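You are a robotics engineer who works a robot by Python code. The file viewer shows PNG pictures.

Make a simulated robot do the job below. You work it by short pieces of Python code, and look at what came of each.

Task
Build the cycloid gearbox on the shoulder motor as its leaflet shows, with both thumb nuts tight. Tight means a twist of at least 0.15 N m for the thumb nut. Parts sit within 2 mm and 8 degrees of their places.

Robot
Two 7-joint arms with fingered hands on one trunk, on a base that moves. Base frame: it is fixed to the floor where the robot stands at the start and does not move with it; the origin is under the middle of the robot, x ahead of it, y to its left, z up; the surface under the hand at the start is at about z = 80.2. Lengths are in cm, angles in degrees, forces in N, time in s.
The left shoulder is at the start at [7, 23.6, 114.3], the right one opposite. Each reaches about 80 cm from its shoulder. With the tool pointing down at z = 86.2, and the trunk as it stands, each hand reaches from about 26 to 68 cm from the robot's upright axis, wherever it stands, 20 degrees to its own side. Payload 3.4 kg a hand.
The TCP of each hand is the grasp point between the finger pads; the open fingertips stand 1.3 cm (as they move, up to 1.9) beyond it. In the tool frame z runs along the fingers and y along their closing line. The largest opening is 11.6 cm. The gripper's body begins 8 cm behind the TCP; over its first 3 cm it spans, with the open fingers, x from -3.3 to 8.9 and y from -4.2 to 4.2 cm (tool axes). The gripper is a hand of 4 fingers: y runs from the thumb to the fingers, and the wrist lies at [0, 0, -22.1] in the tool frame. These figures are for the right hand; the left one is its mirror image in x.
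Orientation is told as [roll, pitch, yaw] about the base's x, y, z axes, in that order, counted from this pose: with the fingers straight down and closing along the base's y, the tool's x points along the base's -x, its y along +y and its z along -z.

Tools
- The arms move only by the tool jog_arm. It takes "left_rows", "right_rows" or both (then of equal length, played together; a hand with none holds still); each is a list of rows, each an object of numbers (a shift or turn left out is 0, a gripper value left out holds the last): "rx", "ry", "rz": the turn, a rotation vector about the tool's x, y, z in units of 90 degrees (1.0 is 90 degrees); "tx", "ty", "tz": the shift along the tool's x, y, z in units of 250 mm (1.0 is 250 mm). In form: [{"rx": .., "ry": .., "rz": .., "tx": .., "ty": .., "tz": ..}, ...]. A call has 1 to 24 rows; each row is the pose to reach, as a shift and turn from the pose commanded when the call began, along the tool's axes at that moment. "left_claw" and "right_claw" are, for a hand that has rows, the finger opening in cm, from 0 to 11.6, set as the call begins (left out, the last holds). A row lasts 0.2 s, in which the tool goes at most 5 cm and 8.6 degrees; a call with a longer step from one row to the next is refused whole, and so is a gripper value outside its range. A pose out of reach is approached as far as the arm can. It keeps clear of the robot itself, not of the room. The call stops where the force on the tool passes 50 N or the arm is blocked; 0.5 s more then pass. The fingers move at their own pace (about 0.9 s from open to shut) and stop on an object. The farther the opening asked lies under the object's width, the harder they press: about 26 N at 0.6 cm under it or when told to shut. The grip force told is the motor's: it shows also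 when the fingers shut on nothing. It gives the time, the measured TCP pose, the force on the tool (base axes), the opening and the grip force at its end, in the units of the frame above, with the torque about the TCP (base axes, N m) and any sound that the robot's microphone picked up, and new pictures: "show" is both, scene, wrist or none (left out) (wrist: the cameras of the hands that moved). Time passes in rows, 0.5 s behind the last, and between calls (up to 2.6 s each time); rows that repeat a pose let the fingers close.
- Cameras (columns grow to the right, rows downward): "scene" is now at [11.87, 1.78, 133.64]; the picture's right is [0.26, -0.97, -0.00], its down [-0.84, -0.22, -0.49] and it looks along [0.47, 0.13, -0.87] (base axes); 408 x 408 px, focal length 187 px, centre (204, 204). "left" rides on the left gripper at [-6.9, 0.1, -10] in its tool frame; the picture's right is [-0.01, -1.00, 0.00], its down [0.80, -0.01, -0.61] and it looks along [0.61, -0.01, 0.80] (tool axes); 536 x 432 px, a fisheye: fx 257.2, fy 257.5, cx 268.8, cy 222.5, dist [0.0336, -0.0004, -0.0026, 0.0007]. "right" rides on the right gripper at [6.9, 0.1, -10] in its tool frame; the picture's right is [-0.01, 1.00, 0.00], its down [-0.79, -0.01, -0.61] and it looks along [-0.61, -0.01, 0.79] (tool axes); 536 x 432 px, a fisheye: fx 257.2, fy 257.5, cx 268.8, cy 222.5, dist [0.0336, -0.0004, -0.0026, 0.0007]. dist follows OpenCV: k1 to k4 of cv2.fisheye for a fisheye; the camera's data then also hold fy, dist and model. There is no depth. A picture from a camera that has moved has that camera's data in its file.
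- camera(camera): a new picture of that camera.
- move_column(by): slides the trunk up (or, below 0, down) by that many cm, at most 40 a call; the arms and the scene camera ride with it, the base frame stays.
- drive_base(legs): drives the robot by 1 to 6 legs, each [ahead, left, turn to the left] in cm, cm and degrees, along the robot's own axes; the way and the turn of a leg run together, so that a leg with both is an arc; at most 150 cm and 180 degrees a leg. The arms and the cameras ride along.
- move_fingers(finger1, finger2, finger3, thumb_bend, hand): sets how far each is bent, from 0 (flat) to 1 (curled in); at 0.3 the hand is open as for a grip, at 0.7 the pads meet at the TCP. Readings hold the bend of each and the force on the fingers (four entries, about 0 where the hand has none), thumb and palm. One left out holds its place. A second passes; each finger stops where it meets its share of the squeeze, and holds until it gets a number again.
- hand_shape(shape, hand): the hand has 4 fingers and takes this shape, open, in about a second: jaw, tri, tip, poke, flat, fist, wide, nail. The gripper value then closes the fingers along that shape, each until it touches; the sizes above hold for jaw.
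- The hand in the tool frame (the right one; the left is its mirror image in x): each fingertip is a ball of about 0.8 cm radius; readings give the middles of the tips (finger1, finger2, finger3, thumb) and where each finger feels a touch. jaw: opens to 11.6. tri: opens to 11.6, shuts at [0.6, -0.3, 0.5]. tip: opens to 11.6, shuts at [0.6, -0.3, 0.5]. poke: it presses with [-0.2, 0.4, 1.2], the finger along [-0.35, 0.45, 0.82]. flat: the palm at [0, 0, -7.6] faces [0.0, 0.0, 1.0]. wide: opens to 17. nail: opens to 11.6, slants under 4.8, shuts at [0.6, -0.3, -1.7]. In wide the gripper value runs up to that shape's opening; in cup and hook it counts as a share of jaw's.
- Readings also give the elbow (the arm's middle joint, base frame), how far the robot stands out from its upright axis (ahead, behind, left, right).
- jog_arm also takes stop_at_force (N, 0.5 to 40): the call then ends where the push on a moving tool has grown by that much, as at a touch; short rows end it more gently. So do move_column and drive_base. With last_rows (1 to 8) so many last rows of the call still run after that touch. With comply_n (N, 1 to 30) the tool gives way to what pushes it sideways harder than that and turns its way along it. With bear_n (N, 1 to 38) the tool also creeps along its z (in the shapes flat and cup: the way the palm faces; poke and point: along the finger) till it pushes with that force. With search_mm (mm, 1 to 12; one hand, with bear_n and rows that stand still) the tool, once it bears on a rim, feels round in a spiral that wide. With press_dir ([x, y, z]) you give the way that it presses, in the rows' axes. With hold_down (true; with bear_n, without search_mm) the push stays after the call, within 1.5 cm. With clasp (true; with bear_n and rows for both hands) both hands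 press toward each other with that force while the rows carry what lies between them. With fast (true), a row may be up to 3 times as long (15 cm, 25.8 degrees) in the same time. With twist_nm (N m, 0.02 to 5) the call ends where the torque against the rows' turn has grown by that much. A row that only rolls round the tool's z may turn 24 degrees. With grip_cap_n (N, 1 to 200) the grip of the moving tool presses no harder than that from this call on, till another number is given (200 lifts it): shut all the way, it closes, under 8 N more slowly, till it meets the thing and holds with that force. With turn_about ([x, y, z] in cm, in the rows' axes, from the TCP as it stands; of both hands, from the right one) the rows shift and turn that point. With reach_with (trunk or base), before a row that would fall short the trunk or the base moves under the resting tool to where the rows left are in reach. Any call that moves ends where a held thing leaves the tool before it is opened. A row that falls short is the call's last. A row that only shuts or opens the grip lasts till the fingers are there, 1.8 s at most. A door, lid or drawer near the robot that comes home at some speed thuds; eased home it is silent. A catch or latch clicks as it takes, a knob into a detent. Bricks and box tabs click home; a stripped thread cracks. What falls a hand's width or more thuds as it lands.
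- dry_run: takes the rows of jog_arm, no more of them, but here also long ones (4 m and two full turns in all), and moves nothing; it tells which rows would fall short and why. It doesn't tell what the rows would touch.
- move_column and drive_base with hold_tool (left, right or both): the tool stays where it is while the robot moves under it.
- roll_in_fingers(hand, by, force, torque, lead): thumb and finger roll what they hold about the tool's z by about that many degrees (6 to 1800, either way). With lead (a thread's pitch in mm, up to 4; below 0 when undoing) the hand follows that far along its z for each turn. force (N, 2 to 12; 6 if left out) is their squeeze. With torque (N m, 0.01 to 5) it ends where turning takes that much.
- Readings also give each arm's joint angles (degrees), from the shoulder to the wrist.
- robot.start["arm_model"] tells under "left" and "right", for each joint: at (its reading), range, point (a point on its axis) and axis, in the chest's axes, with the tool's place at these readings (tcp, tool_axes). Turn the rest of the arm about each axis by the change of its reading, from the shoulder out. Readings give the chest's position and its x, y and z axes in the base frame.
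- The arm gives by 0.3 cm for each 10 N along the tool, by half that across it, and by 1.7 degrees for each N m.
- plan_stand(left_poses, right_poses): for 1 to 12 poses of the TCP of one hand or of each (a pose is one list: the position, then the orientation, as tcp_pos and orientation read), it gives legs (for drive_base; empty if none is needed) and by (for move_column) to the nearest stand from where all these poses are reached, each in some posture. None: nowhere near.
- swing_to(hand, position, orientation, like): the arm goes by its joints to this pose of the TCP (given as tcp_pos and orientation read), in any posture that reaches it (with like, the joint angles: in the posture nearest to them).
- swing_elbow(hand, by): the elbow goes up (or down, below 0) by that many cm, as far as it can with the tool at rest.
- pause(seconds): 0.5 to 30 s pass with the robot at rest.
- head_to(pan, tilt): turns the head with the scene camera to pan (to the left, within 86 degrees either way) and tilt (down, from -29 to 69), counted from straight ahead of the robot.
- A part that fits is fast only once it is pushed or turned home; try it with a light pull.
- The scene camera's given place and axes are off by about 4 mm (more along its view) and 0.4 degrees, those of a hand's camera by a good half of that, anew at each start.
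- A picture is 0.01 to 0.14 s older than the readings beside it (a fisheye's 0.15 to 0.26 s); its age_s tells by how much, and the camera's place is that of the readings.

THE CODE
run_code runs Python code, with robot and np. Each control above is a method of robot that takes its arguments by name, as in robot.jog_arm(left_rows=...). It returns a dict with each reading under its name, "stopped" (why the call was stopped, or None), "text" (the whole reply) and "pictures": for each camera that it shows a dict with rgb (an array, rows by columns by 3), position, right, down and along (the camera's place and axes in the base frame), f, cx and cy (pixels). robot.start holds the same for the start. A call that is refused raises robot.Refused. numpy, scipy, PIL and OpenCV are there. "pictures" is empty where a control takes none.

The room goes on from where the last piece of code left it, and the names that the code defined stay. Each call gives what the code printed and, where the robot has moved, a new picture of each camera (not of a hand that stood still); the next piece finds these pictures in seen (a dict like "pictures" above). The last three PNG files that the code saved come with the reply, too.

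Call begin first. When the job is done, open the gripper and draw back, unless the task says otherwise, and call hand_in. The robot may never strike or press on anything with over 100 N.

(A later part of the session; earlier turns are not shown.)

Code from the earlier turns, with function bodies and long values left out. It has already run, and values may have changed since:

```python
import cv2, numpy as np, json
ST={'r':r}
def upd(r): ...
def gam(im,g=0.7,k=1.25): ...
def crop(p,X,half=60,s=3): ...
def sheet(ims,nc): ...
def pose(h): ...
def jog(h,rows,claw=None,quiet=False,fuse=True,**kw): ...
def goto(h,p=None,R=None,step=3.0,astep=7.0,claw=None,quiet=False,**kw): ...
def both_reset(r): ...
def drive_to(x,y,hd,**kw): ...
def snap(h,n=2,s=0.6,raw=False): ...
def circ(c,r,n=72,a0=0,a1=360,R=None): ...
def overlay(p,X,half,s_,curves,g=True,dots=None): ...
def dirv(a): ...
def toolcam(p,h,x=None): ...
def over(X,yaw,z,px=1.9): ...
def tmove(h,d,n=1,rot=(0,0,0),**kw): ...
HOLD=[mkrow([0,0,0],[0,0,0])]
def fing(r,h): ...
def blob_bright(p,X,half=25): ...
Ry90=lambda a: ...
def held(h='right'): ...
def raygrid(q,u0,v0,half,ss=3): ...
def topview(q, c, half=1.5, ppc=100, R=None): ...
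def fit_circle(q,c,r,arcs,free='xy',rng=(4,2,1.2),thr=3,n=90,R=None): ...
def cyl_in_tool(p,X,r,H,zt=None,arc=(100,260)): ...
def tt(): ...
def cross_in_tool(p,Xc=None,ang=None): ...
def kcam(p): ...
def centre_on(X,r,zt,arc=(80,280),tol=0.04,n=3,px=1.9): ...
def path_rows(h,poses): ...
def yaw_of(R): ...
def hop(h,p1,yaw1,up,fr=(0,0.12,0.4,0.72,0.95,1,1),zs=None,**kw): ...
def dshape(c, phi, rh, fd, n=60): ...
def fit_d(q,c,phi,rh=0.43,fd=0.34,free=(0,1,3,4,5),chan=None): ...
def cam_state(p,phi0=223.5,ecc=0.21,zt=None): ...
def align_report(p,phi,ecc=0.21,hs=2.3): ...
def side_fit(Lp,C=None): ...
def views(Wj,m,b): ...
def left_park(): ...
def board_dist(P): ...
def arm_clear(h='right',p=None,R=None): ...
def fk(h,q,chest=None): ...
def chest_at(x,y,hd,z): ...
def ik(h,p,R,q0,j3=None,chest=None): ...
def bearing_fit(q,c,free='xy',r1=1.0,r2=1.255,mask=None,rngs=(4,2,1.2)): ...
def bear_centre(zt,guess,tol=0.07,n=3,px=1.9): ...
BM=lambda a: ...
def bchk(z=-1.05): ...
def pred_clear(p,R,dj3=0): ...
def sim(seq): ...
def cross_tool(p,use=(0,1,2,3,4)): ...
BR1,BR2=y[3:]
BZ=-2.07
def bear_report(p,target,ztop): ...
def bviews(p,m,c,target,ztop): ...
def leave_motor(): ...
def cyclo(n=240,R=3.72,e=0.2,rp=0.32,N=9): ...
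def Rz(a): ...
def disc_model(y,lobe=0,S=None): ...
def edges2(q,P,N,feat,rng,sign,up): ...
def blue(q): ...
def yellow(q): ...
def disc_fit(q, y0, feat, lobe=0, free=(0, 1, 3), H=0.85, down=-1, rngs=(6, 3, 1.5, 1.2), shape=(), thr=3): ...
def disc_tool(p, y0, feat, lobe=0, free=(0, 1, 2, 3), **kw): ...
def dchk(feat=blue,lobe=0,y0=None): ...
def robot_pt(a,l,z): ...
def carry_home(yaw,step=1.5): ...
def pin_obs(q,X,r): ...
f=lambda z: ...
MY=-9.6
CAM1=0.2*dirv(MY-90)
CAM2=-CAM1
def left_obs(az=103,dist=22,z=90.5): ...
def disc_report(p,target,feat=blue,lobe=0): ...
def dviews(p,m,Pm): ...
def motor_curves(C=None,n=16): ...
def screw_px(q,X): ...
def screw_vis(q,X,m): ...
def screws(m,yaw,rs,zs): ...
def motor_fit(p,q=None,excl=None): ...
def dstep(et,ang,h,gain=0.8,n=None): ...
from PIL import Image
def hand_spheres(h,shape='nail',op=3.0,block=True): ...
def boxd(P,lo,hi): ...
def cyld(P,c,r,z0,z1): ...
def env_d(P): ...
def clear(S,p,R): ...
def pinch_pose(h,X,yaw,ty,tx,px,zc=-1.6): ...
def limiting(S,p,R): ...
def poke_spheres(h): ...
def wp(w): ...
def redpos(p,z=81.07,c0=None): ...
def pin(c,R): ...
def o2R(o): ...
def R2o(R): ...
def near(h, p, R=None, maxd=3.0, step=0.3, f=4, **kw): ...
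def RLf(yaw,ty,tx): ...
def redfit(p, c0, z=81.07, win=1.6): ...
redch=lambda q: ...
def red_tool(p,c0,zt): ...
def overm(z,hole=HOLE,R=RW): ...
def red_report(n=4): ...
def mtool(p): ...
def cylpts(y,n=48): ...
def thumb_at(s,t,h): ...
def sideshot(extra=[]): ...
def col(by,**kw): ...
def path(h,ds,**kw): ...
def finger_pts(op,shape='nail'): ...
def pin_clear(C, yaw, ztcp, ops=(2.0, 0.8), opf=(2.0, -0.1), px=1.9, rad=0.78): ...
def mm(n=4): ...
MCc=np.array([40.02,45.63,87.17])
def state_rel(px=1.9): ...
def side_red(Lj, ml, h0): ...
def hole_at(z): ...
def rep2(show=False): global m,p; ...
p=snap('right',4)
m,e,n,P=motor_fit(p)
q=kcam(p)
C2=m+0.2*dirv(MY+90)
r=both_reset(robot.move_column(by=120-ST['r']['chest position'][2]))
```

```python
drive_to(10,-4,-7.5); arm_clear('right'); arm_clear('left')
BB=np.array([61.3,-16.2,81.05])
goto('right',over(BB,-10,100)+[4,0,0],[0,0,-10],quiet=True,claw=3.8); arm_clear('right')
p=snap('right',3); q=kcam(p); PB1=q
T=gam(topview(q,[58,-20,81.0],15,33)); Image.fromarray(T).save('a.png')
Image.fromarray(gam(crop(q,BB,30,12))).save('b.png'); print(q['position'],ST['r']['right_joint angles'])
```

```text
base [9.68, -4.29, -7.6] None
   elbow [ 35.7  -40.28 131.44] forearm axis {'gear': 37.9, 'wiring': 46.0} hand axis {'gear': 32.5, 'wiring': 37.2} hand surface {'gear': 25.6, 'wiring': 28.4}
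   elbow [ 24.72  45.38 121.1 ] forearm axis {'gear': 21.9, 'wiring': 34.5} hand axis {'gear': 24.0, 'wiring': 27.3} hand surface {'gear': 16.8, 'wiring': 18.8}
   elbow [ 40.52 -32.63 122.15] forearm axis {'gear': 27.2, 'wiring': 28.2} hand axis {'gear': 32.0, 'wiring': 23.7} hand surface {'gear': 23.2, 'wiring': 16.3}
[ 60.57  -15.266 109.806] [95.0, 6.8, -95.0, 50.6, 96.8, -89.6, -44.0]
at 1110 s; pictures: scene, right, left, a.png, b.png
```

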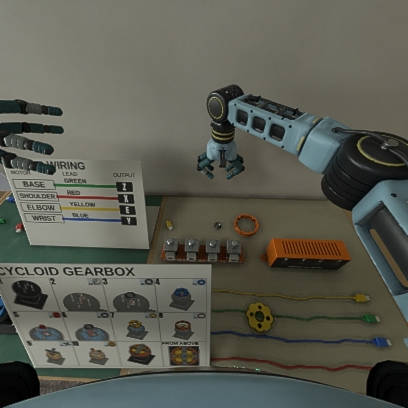

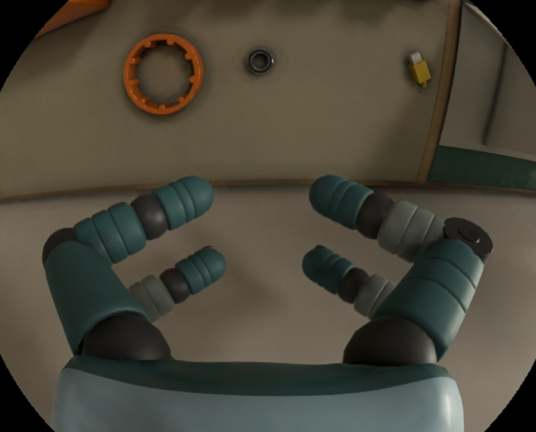

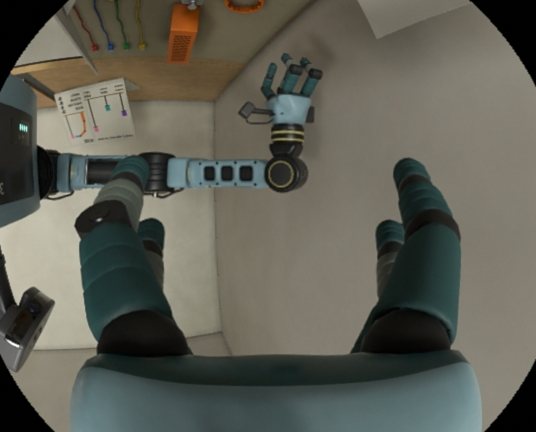

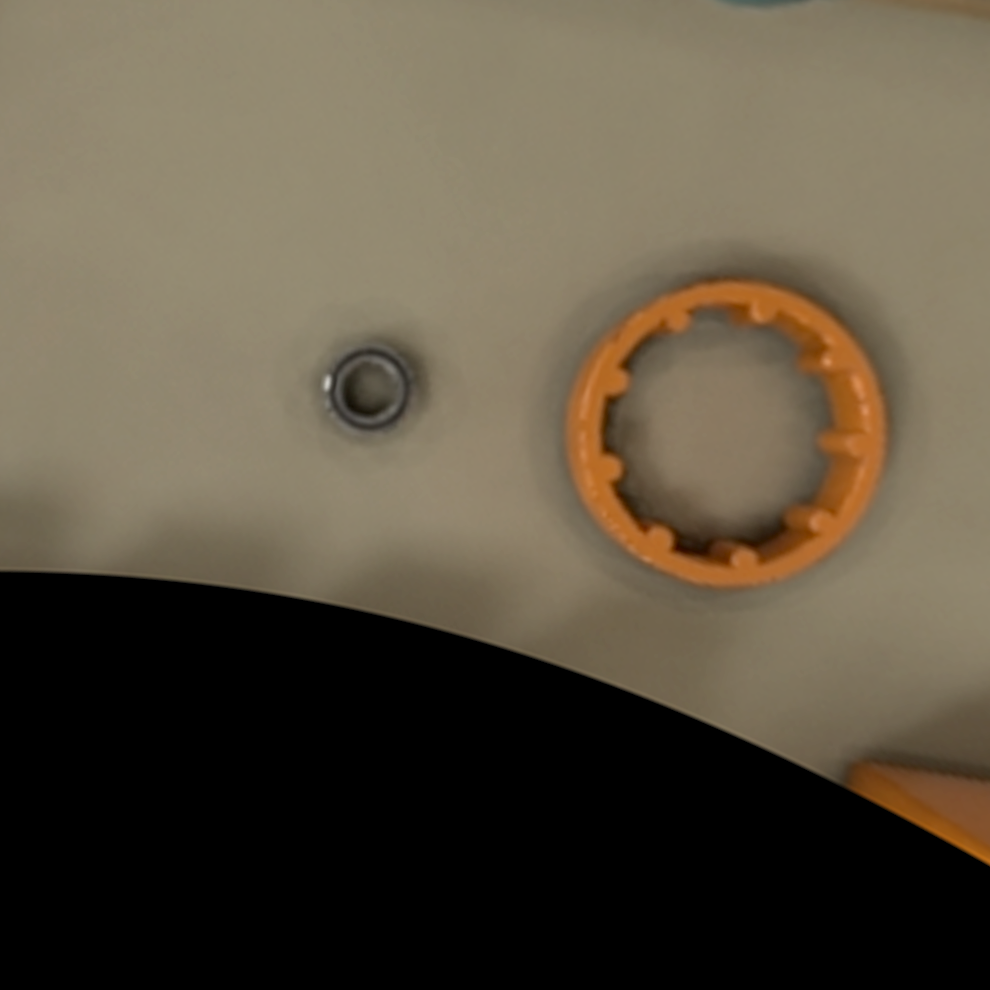

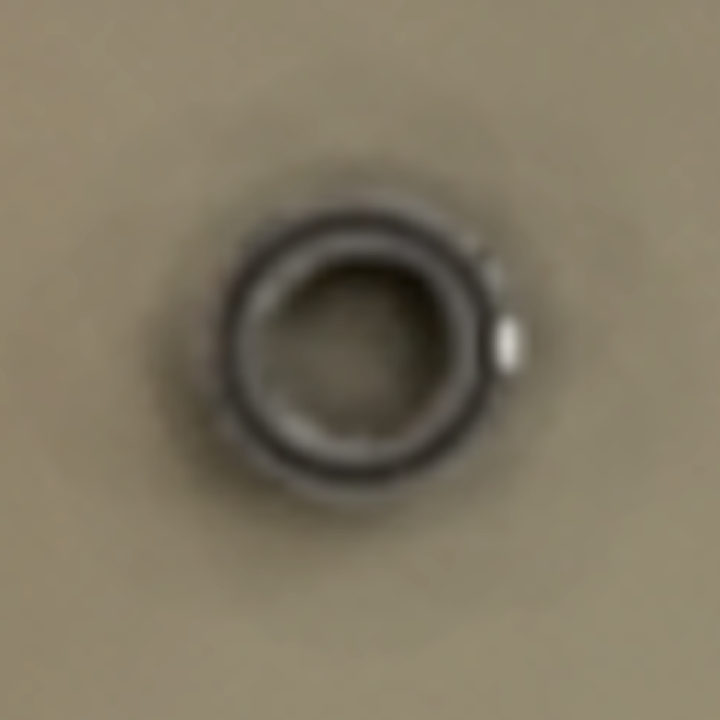

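```python
y,e,k=bearing_fit(q,BB,'xy',BR1,BR2); print(y,e,k)
goto('right',over(BB,-10,100)+[-8,0,0],[0,0,-10],quiet=True); arm_clear('right')
p=snap('right',3); q=kcam(p); PB2=q; y2,e,k=bearing_fit(q,BB,'xy',BR1,BR2); print(y2,e,k,q['position'])
def grid(T,c,half,ppc,st=5):
    T=np.ascontiguousarray(T)
    for x_ in np.arange(np.ceil((c[0]-half)/st)*st,c[0]+half,st):
        v0=int((c[0]+half-x_)*ppc); cv2.line(T,(0,v0),(T.shape[1],v0),(0,255,255),1); cv2.putText(T,'%g'%x_,(2,v0-2),0,0.5,(255,255,0),1)
    for y_ in np.arange(np.ceil((c[1]-half)/st)*st,c[1]+half,st):
        u0=int((c[1]+half-y_)*ppc); cv2.line(T,(u0,0),(u0,T.shape[0]),(0,255,255),1); cv2.putText(T,'%g'%y_,(u0+2,14),0,0.5,(255,255,0),1)
    return T
cc=[54,-18,87.2]; Image.fromarray(grid(gam(topview(q,cc,15,33)),cc,15,33)).save('a.png')
cc=[54,-18,80.5]; Image.fromarray(grid(gam(topview(q,cc,15,33)),cc,15,33)).save('b.png')
```

```text
[ 61.183 -16.198  81.05    1.05    1.277] 0.2141990110568098 144
   elbow [ 37.35 -41.69 123.66] forearm axis {'gear': 25.0, 'wiring': 31.7} hand axis {'gear': 20.4, 'wiring': 27.6} hand surface {'gear': 11.9, 'wiring': 19.1}
[ 61.476 -16.158  81.05    1.05    1.277] 0.19025652910837998 144 [ 48.478 -15.136 109.522]
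at 1112 s; pictures: scene, right, a.png, b.png
```

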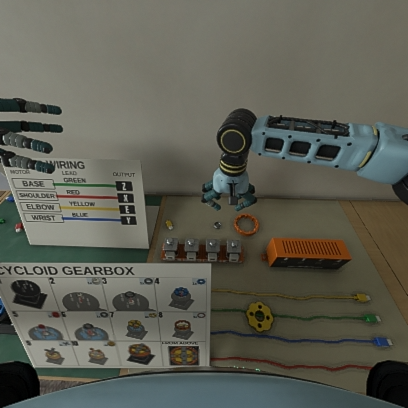

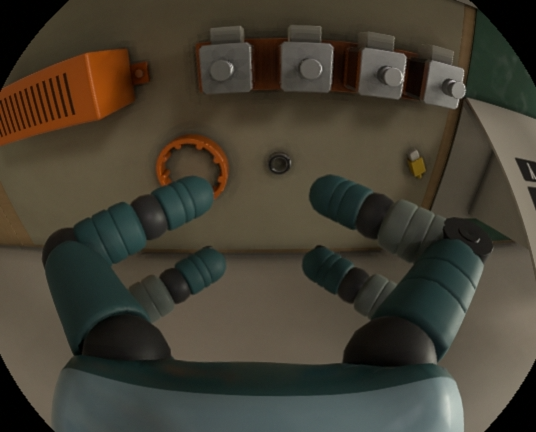

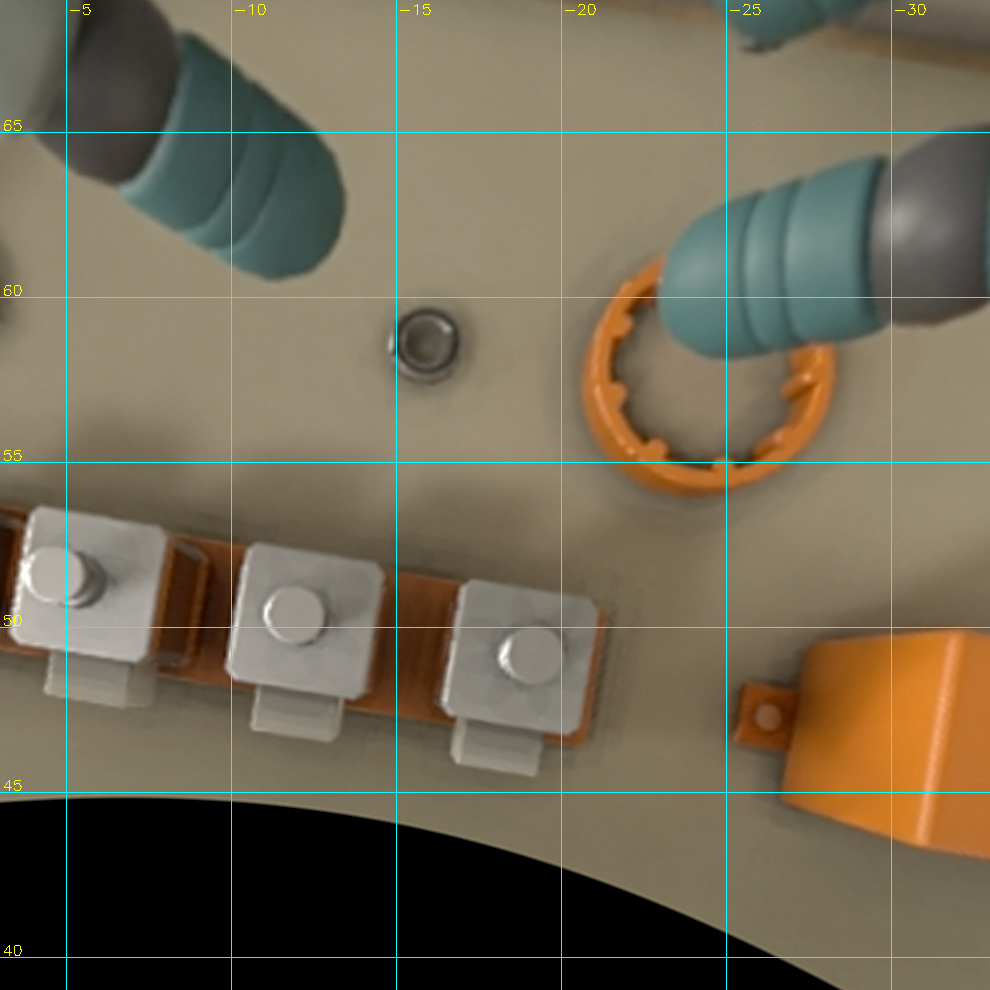

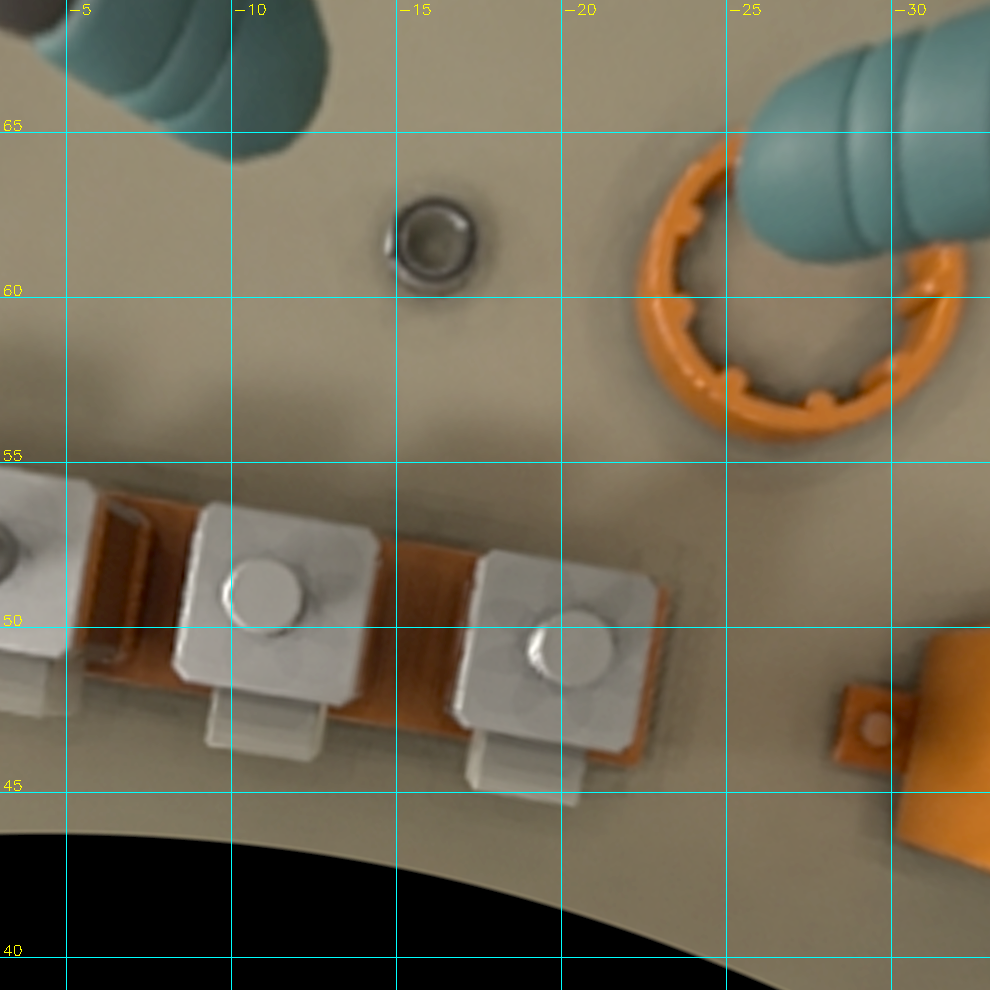

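```python
BB=np.array([61.25,-16.2,81.05])
jog('right',HOLD*3,claw=2.9,quiet=True)
goto('right',over(BB,-10,94)+[1,0,0],[0,0,-10],quiet=True)
goto('right',over(BB,-10,82.5),[0,0,-10],step=1.5,quiet=True); arm_clear('right')
near('right',over(BB,-10,80.5),o2R([0,0,-10]),step=0.5,f=0)
def bfit(p,z,g=(1.9,0),free='xy'):
    y,e,k=bearing_fit(toolcam(p,'right'),[g[0],g[1],z],free,BR1,BR2,mask=lambda a:np.abs(np.sin(np.radians(a)))<0.8,rngs=(5,3,2,1.2)); return y,e,k
p=snap('right',3); y,e,k=bfit(p,p['kp'][2]-81.05); print(y,e,k); assert np.hypot(y[0]-1.9,y[1])<0.5
tmove('right',[y[0]-1.9,y[1],0.8],n=3,quiet=True,fuse=False)
r=jog('right',HOLD*6,bear_n=2); print(r['right_finger forces'])
tmove('right',[0,0,-0.45],n=2,quiet=True)
p=snap('right',3); y,e,k=bfit(p,-1.1,free='xyz'); print(y,e,k,p['kp'])
Image.fromarray(overlay(toolcam(p,'right'),y[:3],60,7,[circ(y[:3],BR1,30),circ(y[:3],BR2,30),circ(y[:3]+[0,0,0.8],1.4,30)])).save('a.png')
```

```text
elbow [ 39.87 -34.3  114.77] forearm axis {'gear': 22.5, 'wiring': 24.1} hand axis {'gear': 28.0, 'wiring': 24.1} hand surface {'gear': 21.6, 'wiring': 17.3}
[ 1.788  0.038 -0.498  1.05   1.277] 0.4261476516932303 79
t=1121.5 stop=None pos=[63.17, -16.42, 79.58] ori=[0.0, 0.0, -9.9] F=[-0.2, 0.6, 0.0] T=[0.01, -0.02, 0.01] w=2.91 gf=0.0
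    right_mean force : [0.01, 0.04, -0.14]
    stops so far : 1, the hardest at 51 N
[0.0, 0.0, 0.0, 0.0, 0.1, 0.1]
[ 1.932 -0.146 -0.953  1.05   1.277] 0.3911981561660145 82 [ 63.206 -16.425  79.959]
at 1123 s; pictures: scene, right, a.png
```

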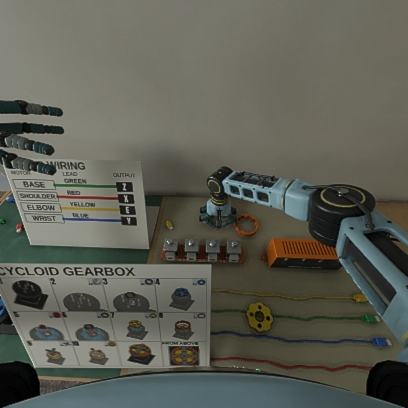

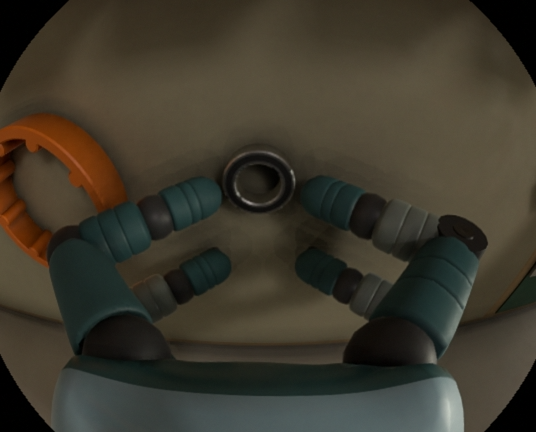

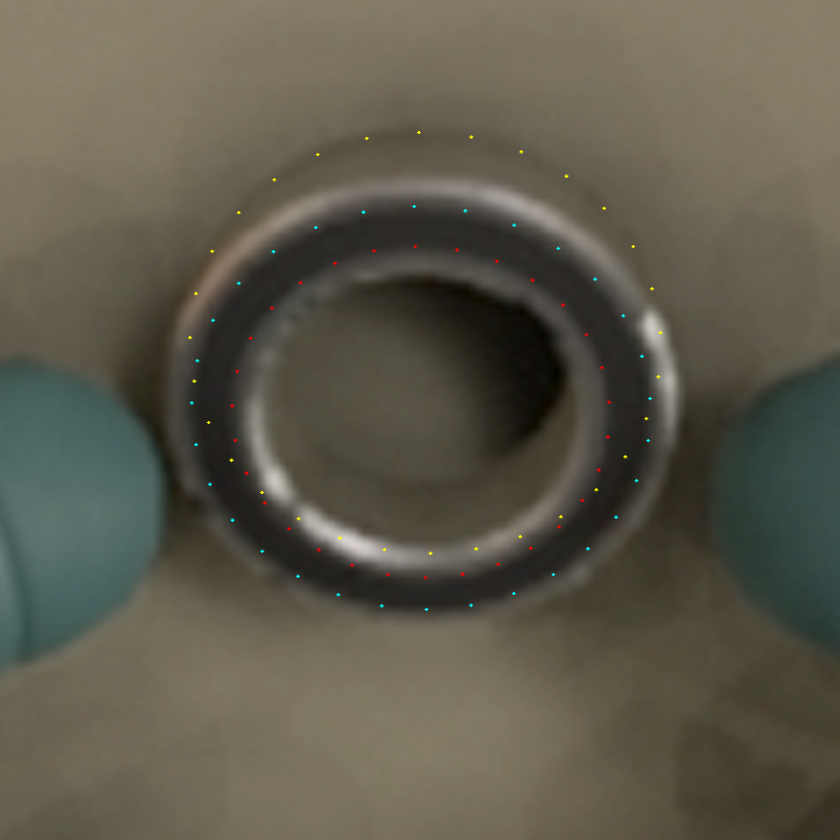

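```python
tmove('right',[0.0,-0.14,0.08],quiet=True,fuse=False)
p=snap('right',3); y,e,k=bfit(p,-1.1,free='xyz'); print(y,e,k,p['kp']); y2,e,k=bfit(p,-1.12); print(y2)
if abs(y2[0]-1.88)>0.07 or abs(y2[1])>0.08:
    tmove('right',[np.clip(y2[0]-1.88,-.2,.2),np.clip(y2[1],-.2,.2),0],quiet=True,fuse=False); p=snap('right',3); y2,e,k=bfit(p,-1.12); print(y2,p['kp'])
r=jog('right',HOLD*12,claw=0,grip_cap_n=3); print(r['right_finger forces'],r['right_fingertips'])
ims=[]
def bshot():
    p=snap('right',3); y,e,k=bearing_fit(toolcam(p,'right'),[1.9,0,-1.05],'xyz',BR1,BR2,mask=lambda a:(np.abs(np.sin(np.radians(a)))<0.6)|(np.cos(np.radians(a))>0.2)); print('   ',y[:3],round(e,2),ST['r']['right_finger forces'][0::4],ST['r'].get('right_touch'))
    return overlay(toolcam(p,'right'),[1.9,0,-1],50,5,[circ(y[:3],BR1,30),circ(y[:3],BR2,30)])
ims.append(bshot()); col(0.4); ims.append(bshot()); col(0.6); ims.append(bshot())
Image.fromarray(sheet(ims,3)).save('a.png')
```

```text
[ 1.824 -0.037 -1.008  1.05   1.277] 0.17936012533530316 78 [ 63.182 -16.563  79.879]
[ 1.895 -0.041 -1.12   1.05   1.277]
t=1126.8 stop=None pos=[63.16, -16.38, 80.0] ori=[0.0, 0.0, -9.9] F=[0.7, 0.8, 2.2] T=[0.01, 0.07, 0.0] w=1.28 gf=2.8
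    right_mean force : [0.09, 0.14, 1.44]
    right_touch : [[1.93, 1.42, -1.09], None, None, [1.91, -1.4, -1.15]]
    stops so far : 1, the hardest at 51 N
[1.9, 0.1, 0.0, 0.0, 1.9, 0.0] [[1.89, 1.59, -1.76], [-1.88, 0.54, -1.73], [-1.9, -0.66, -1.95], [1.88, -1.72, -1.83]]
    [ 1.849 -0.035 -0.967] 0.29 [1.9, 1.8] [[1.9, 1.41, -1.09], None, None, [1.84, -1.37, -1.1]]
    [ 1.836 -0.046 -0.81 ] 0.25 [2.2, 2.3] [[2.0, 1.46, -0.86], None, None, [1.91, -1.34, -0.92]]
    [ 1.833 -0.022 -0.8  ] 0.29 [2.3, 2.3] [[1.96, 1.4, -0.94], None, None, [1.87, -1.41, -0.91]]
at 1130 s; pictures: scene, right, left, a.png
```

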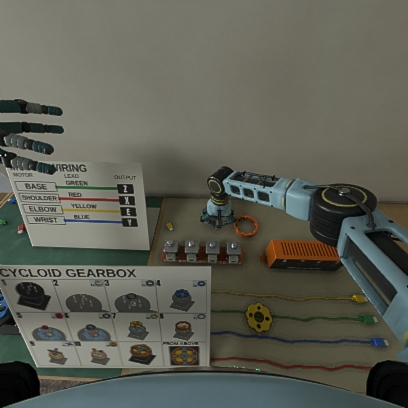

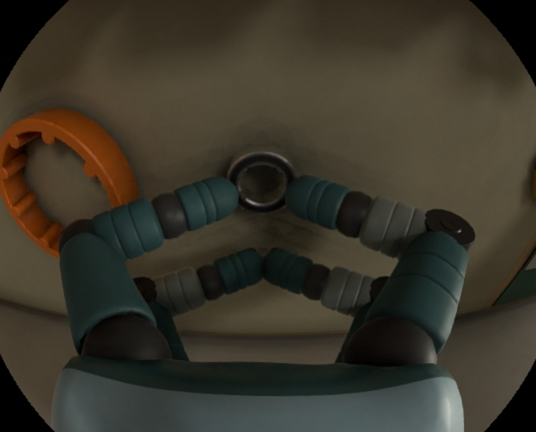

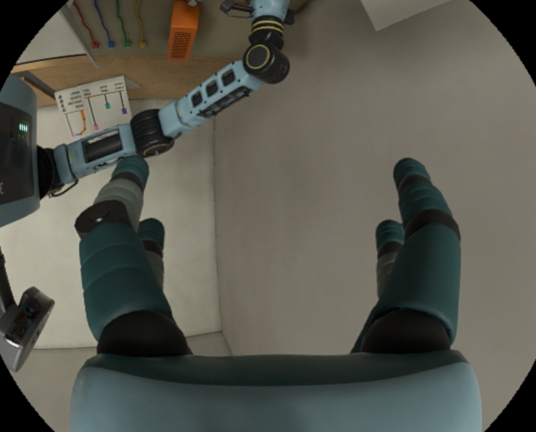

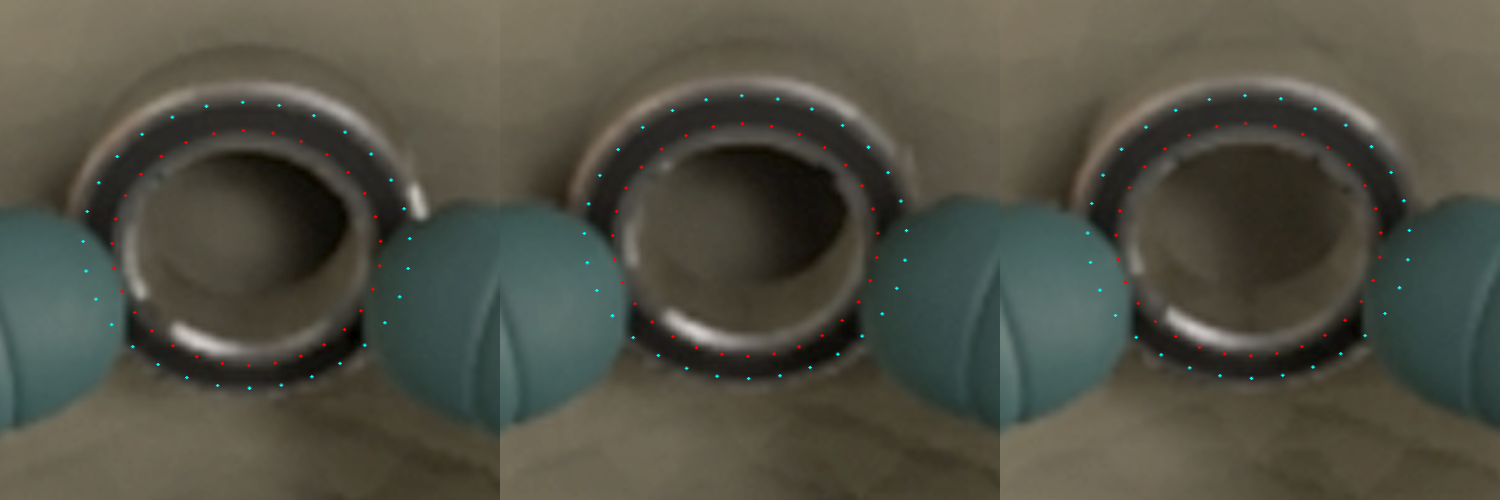

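```python
ims=[]
for i in range(3):
    path('right',[[0.7,0,0.3],[2,0,1],[2.7,0,1.3],[2.7,0,1.3],[2,0.7,1],[0.7,2,0.3],[0,2.7,0],[0,2.7,0],[0,2,0],[0,0.7,0],[0,0,0]],quiet=True)
    ims.append(bshot())
print(ST['r']['right_fingertips'])
Image.fromarray(sheet(ims,3)).save('a.png')
```

```text
[ 1.827 -0.019 -0.792] 0.25 [2.2, 2.3] [[2.0, 1.34, -0.91], None, None, [1.89, -1.41, -0.92]]
    [ 1.859 -0.075 -0.841] 0.44 [1.9, 1.9] [[1.97, 1.43, -0.9], None, None, [1.84, -1.36, -0.86]]
    [ 1.823 -0.031 -0.754] 0.17 [2.6, 2.6] [[1.85, 1.4, -0.76], None, None, [1.86, -1.43, -0.91]]
[[1.9, 1.62, -1.69], [-1.92, 0.55, -1.71], [-1.95, -0.78, -1.77], [1.86, -1.57, -1.74]]
at 1140 s; pictures: scene, a.png
```

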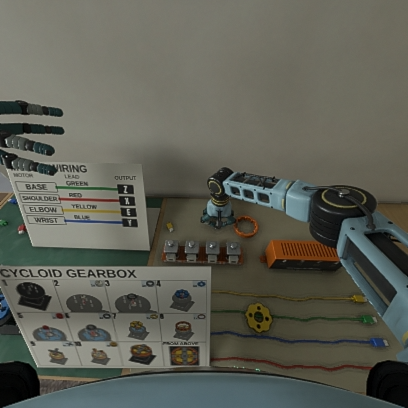

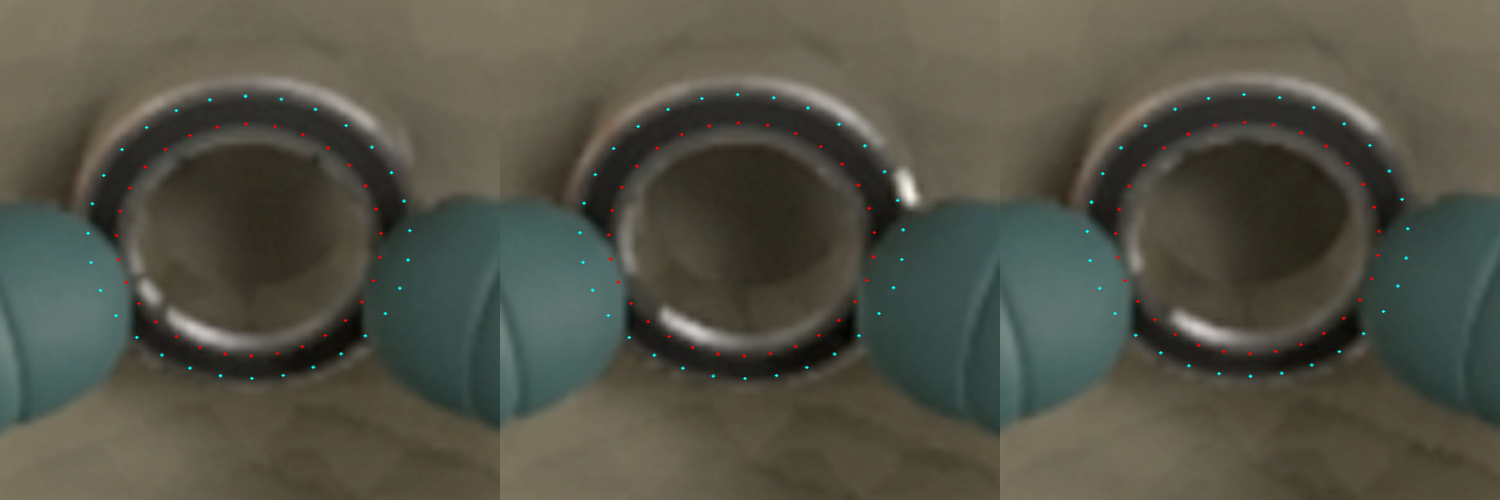

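```python
def bz():
    p=snap('right',4); y,e,k=bearing_fit(toolcam(p,'right'),[1.83,0,-0.8],'yz',BR1,BR2,mask=lambda a:(np.abs(np.sin(np.radians(a)))<0.6)|(np.cos(np.radians(a))>0.2)); ft=ST['r']['right_fingertips']
    print('   t',ST['r']['t'],'bearing y,z',y[1:3],'tips z',ft[0][2],ft[3][2],ST['r']['right_finger forces'][0::4]); return y[2]
bz(); upd(robot.pause(seconds=20)); bz()
path('right',[[0.7,0,0.3],[2,0,1],[2.7,0,1.3],[2.7,0,1.3],[2,0.7,1],[0.7,2,0.3],[0,2.7,0],[0,2.7,0],[0,2,0],[0,0.7,0],[0,0,0]],quiet=True); bz()
path('right',[[0.7,0,0.3],[2,0,1],[2.7,0,1.3],[2.7,0,1.3],[2,0.7,1],[0.7,2,0.3],[0,2.7,0],[0,2.7,0],[0,2,0],[0,0.7,0],[0,0,0]],quiet=True); bz()
```

```text
t 1140.4 bearing y,z [-0.031 -0.765] tips z -1.69 -1.74 [2.6, 2.8]
   t 1161.0 bearing y,z [-0.031 -0.766] tips z -1.69 -1.74 [2.5, 2.6]
   t 1164.3 bearing y,z [-0.029 -0.768] tips z -1.69 -1.74 [2.6, 2.6]
   t 1167.6 bearing y,z [-0.023 -0.764] tips z -1.69 -1.74 [2.7, 2.6]
at 1168 s; pictures: scene
```

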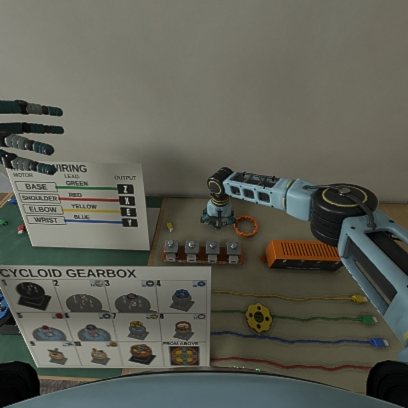

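```python
goto('right',pose('right')[0]+[0,0,15],step=1.2,quiet=True); tt()
carry_home(-40,step=1.3); tt(); arm_clear('right')
YW=-54.6; RW=o2R([0,0,YW]); C2W=MCc+CAM2; BH=np.array([1.88,-0.03,0])
goto('right',C2W*[1,1,0]-RW@BH+[0,3,108],RW,step=1.2,astep=4,quiet=True); tt()
goto('right',C2W*[1,1,0]-RW@BH+[0,0,91.2],RW,step=1.2,astep=4,quiet=True); tt(); arm_clear('right')
left_obs(az=103,dist=22,z=91.5)
bz(); Image.fromarray(sideshot()).save('a.png')
```

```text
1170.6 [2.6, 0.0, 0.1, 0.0, 2.5, 0.0] [[1.94, 1.43, -0.87], None, None, [1.96, -1.4, -0.91]] 0.97
   1174.0 [2.4, 0.0, 0.0, 0.0, 2.5, 0.1] [[1.85, 1.38, -0.93], None, None, [1.88, -1.42, -0.9]] 0.97
base [-0.96, 25.3, -7.5] None
   1176.5 [2.3, 0.0, 0.0, 0.2, 2.4, 0.0] [[1.9, 1.36, -0.9], None, None, [1.91, -1.41, -0.92]] 0.97
base [-4.08, 58.94, -7.5] None
   1179.4 [2.5, 0.0, 0.0, 0.0, 2.3, 0.0] [[1.9, 1.43, -0.89], None, None, [1.91, -1.38, -0.84]] 0.97
[-3.49, 59.59, 115.69] [47.52, 36.06, 112.11] [42.59, 80.18, 118.89]
   1180.8 [2.3, 0.0, 0.0, 0.1, 2.4, 0.1] [[1.89, 1.45, -0.9], None, None, [1.95, -1.37, -0.89]] 0.97
   elbow [ 22.03  21.63 125.45] forearm axis {'gear': 24.0, 'wiring': 38.6} hand axis {'gear': 15.7, 'wiring': 30.6} hand surface {'gear': 9.0, 'wiring': 23.0}
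   1183.8 [2.5, 0.0, 0.0, 0.0, 2.3, 0.1] [[1.97, 1.3, -0.91], None, None, [1.83, -1.4, -0.93]] 0.97
   1187.3 [2.3, 0.0, 0.0, 0.1, 2.3, 0.0] [[1.89, 1.4, -0.89], None, None, [1.91, -1.41, -0.92]] 0.97
   elbow [ 22.79  20.24 118.07] forearm axis {'gear': 11.1, 'wiring': 33.5} hand axis {'gear': 11.7, 'wiring': 27.0} hand surface {'gear': 4.6, 'wiring': 18.5}
   t 1192.5 bearing y,z [-0.023 -0.749] tips z -1.69 -1.74 [2.2, 2.3]
at 1193 s; pictures: scene, right, left, a.png
```

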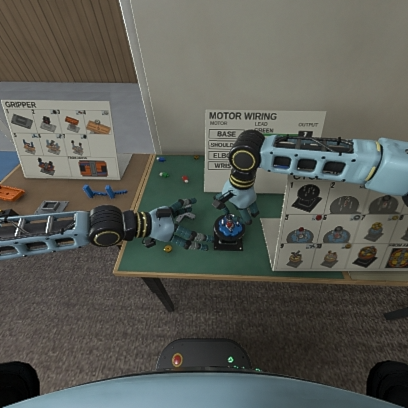

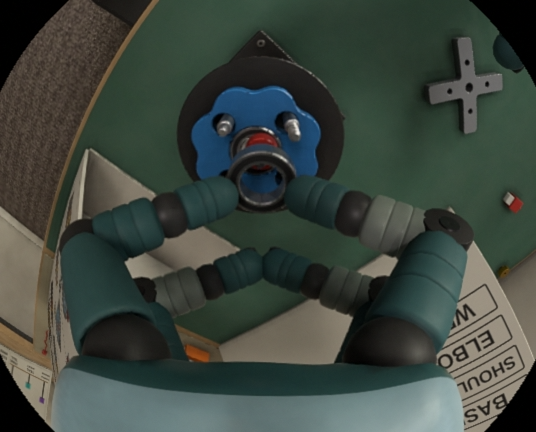

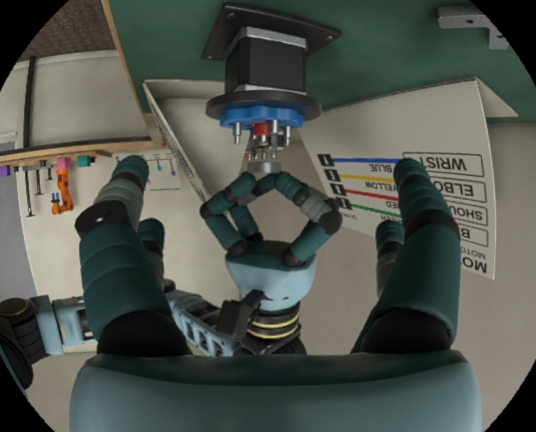

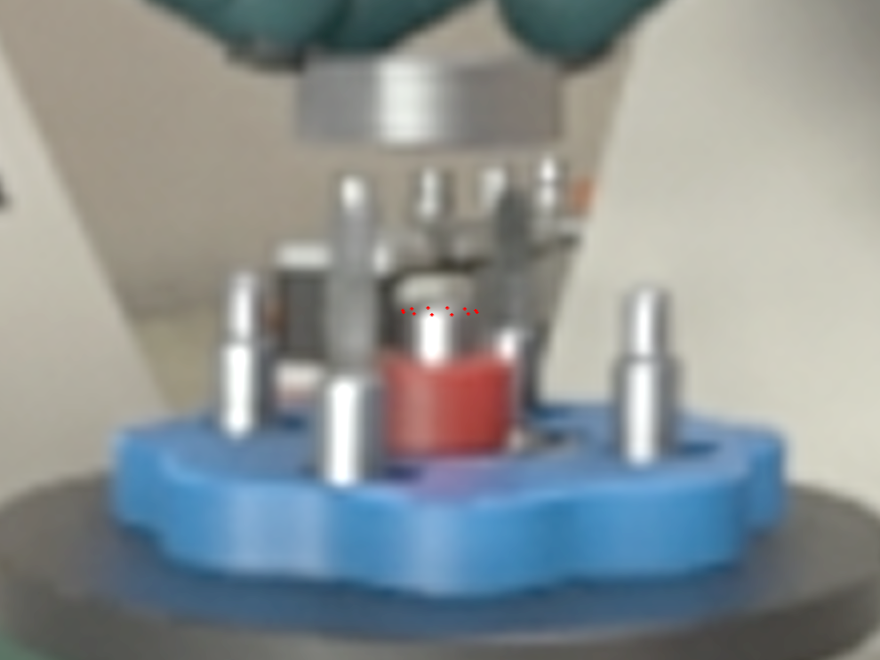

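```python
p=snap('right',4); m,e,n,P=motor_fit(p); print('tcp over plate',p['kp'][2]-m[2])
BZ2=-(4.11+0.88-(p['kp'][2]-m[2])); print('bearing top in tool',BZ2)
BMK=lambda a:(np.abs(np.sin(np.radians(a)))<0.6)|(np.cos(np.radians(a))>0.2)
def rep3(show=False):
    global p,m
    p=snap('right',4); m,e,n,P=motor_fit(p); qt=toolcam(p,'right'); y,e2,k=bearing_fit(qt,[1.9,0,BZ2],'xyab',BR1,BR2,mask=BMK)
    go=p['kR'].T@(m+CAM2+[0,0,1.82]-p['kp'])-(y[:3]+[0,0,0.88]); print('bearing',y.round(3),round(e2,2),'| to go',go,ST['r']['right_finger forces'][0::4],ST['r']['right_wrist_force'])
    if show:
        Image.fromarray(sideshot()).save('a.png'); ct=p['kR'].T@(m+CAM2+[0,0,1.82]-p['kp'])
        Image.fromarray(overlay(qt,[1.9,0,-0.5],50,8,[circ(ct,0.85,36),circ(y[:3]+[0,0,0.88],0.88,36),circ(y[:3],0.88,36)])).save('b.png')
    return go
go=rep3(); assert np.hypot(*go[:2])<0.4
tmove('right',[go[0],go[1],0],quiet=True,fuse=False); go=rep3(); col(-(go[2]-0.3)); go=rep3(True)
```

```text
tcp over plate 4.031420789997952
bearing top in tool -0.958579210002048
bearing [ 1.955 -0.015 -0.959  1.003  1.27 ] 0.26 | to go [ 0.023 -0.075  2.297] [2.4, 2.3] [0.9, -0.8, -0.3]
bearing [ 1.954 -0.018 -0.959  1.003  1.272] 0.2 | to go [0.048 0.055 2.261] [2.3, 2.3] [-0.2, 0.4, -0.2]
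bearing [ 1.952 -0.011 -0.959  1.003  1.264] 0.26 | to go [0.077 0.039 0.313] [2.3, 2.2] [-0.1, 0.1, -0.1]
at 1198 s; pictures: scene, right, left, a.png, b.png
```

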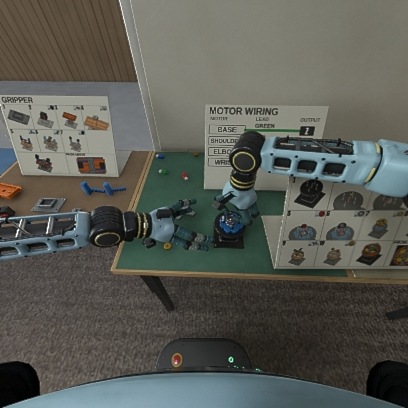

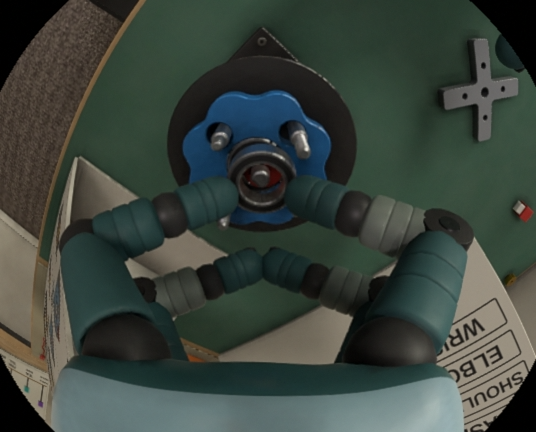

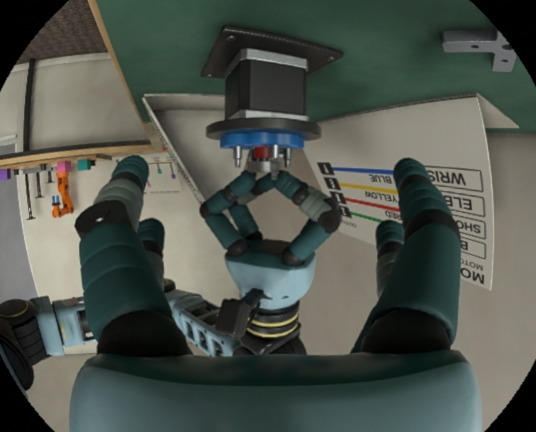

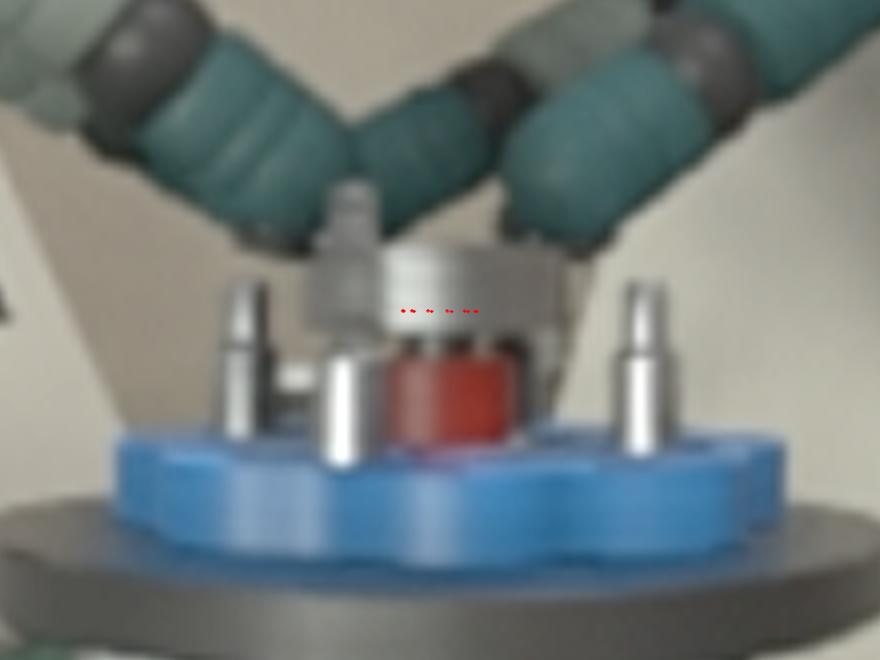

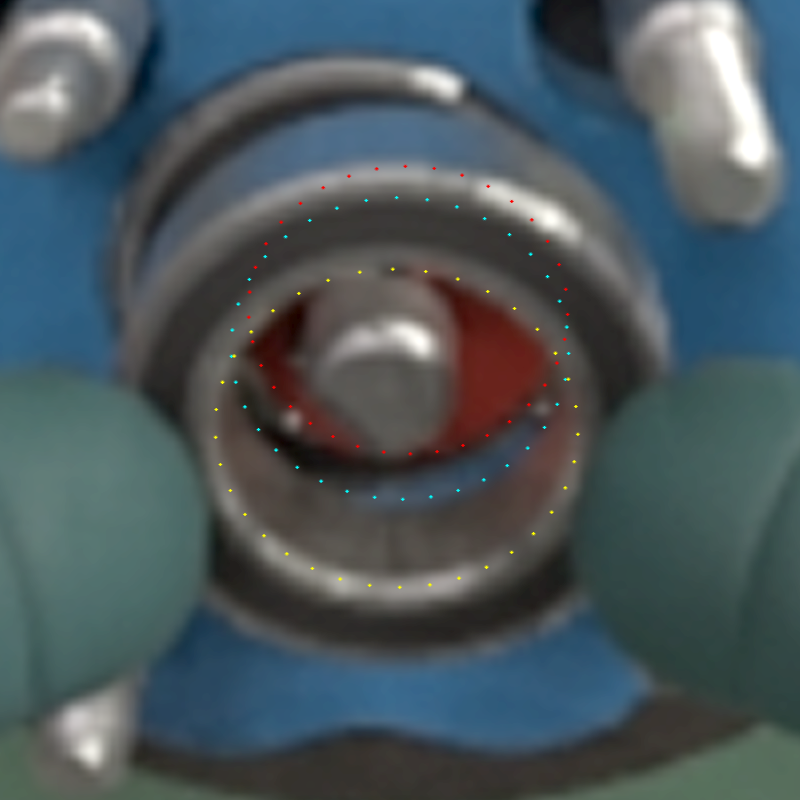

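```python
tmove('right',[0.11,0.03,0],quiet=True,fuse=False); go=rep3(); col(-0.15); go=rep3(True)
```

```text
bearing [ 1.952 -0.012 -0.959  1.002  1.272] 0.2 | to go [-0.038 -0.055  0.371] [2.3, 2.3] [-0.6, -0.2, 0.7]
bearing [ 1.951 -0.013 -0.959  1.003  1.272] 0.29 | to go [-0.064 -0.086  0.206] [2.3, 2.3] [-0.3, -0.2, -0.3]
at 1201 s; pictures: scene, a.png, b.png
```

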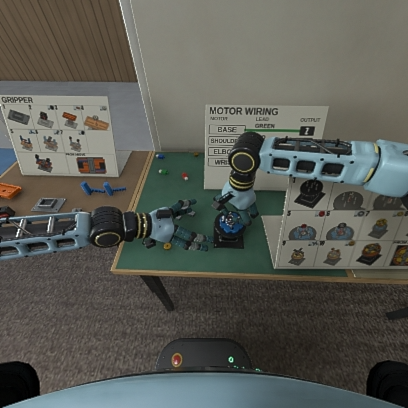

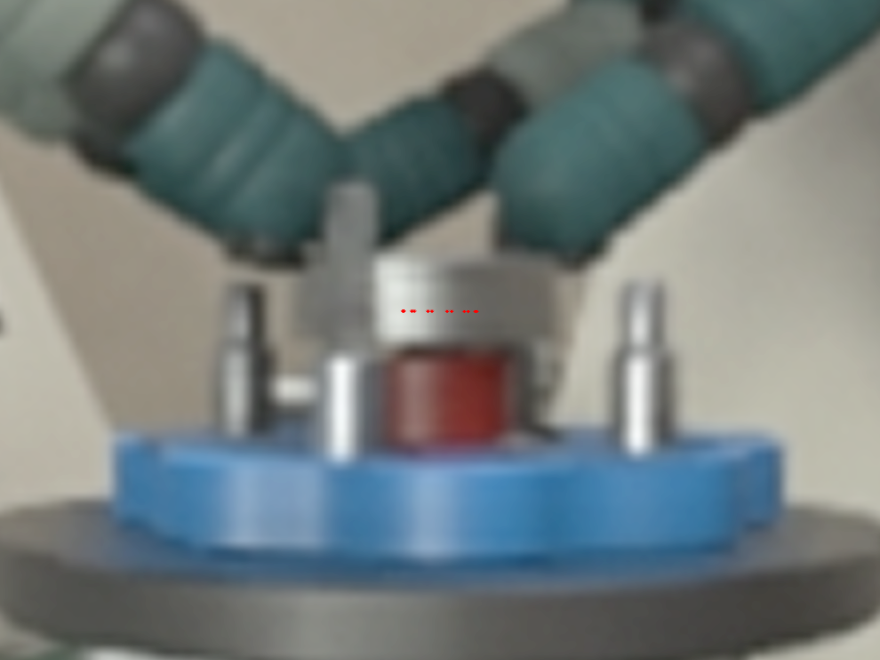

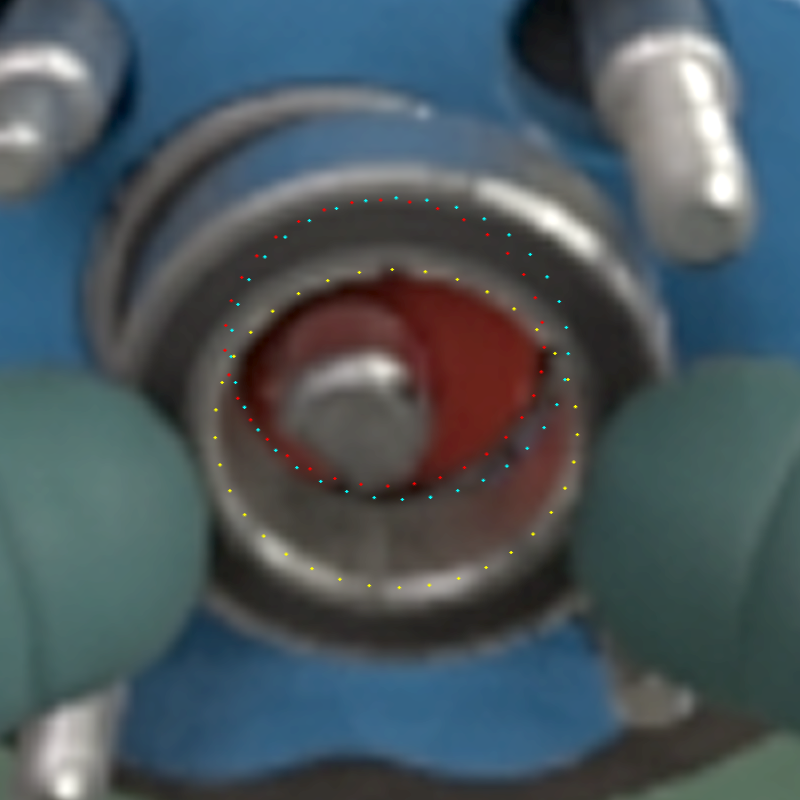

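```python
XB=0.04
for i in range(5):
    g=go[:2]+[XB,0]
    if np.hypot(*g)<0.03: break
    tmove('right',[0.7*g[0],0.7*g[1],0],quiet=True,fuse=False); go=rep3()
g=go[:2]+[XB,0]
if np.hypot(*g)<0.04:
    col(-(go[2]+0.05)); go=rep3(True)
```

```text
bearing [ 1.951 -0.012 -0.959  1.001  1.271] 0.21 | to go [-0.075  0.028  0.238] [2.3, 2.2] [-0.4, 0.1, -0.1]
bearing [ 1.952 -0.013 -0.959  1.003  1.274] 0.21 | to go [-0.038  0.065  0.179] [2.2, 2.4] [0.1, 0.4, -0.1]
bearing [ 1.95  -0.013 -0.959  1.002  1.272] 0.27 | to go [-0.039  0.063  0.185] [2.3, 2.3] [-0.3, -0.6, -0.3]
bearing [ 1.948 -0.011 -0.959  1.008  1.264] 0.27 | to go [-0.063  0.029  0.228] [2.3, 2.4] [-0.1, -0.4, -0.9]
bearing [ 1.951 -0.013 -0.959  1.001  1.272] 0.25 | to go [-0.032 -0.073  0.161] [2.2, 2.3] [0.2, -0.7, -0.3]
at 1206 s; pictures: scene
```

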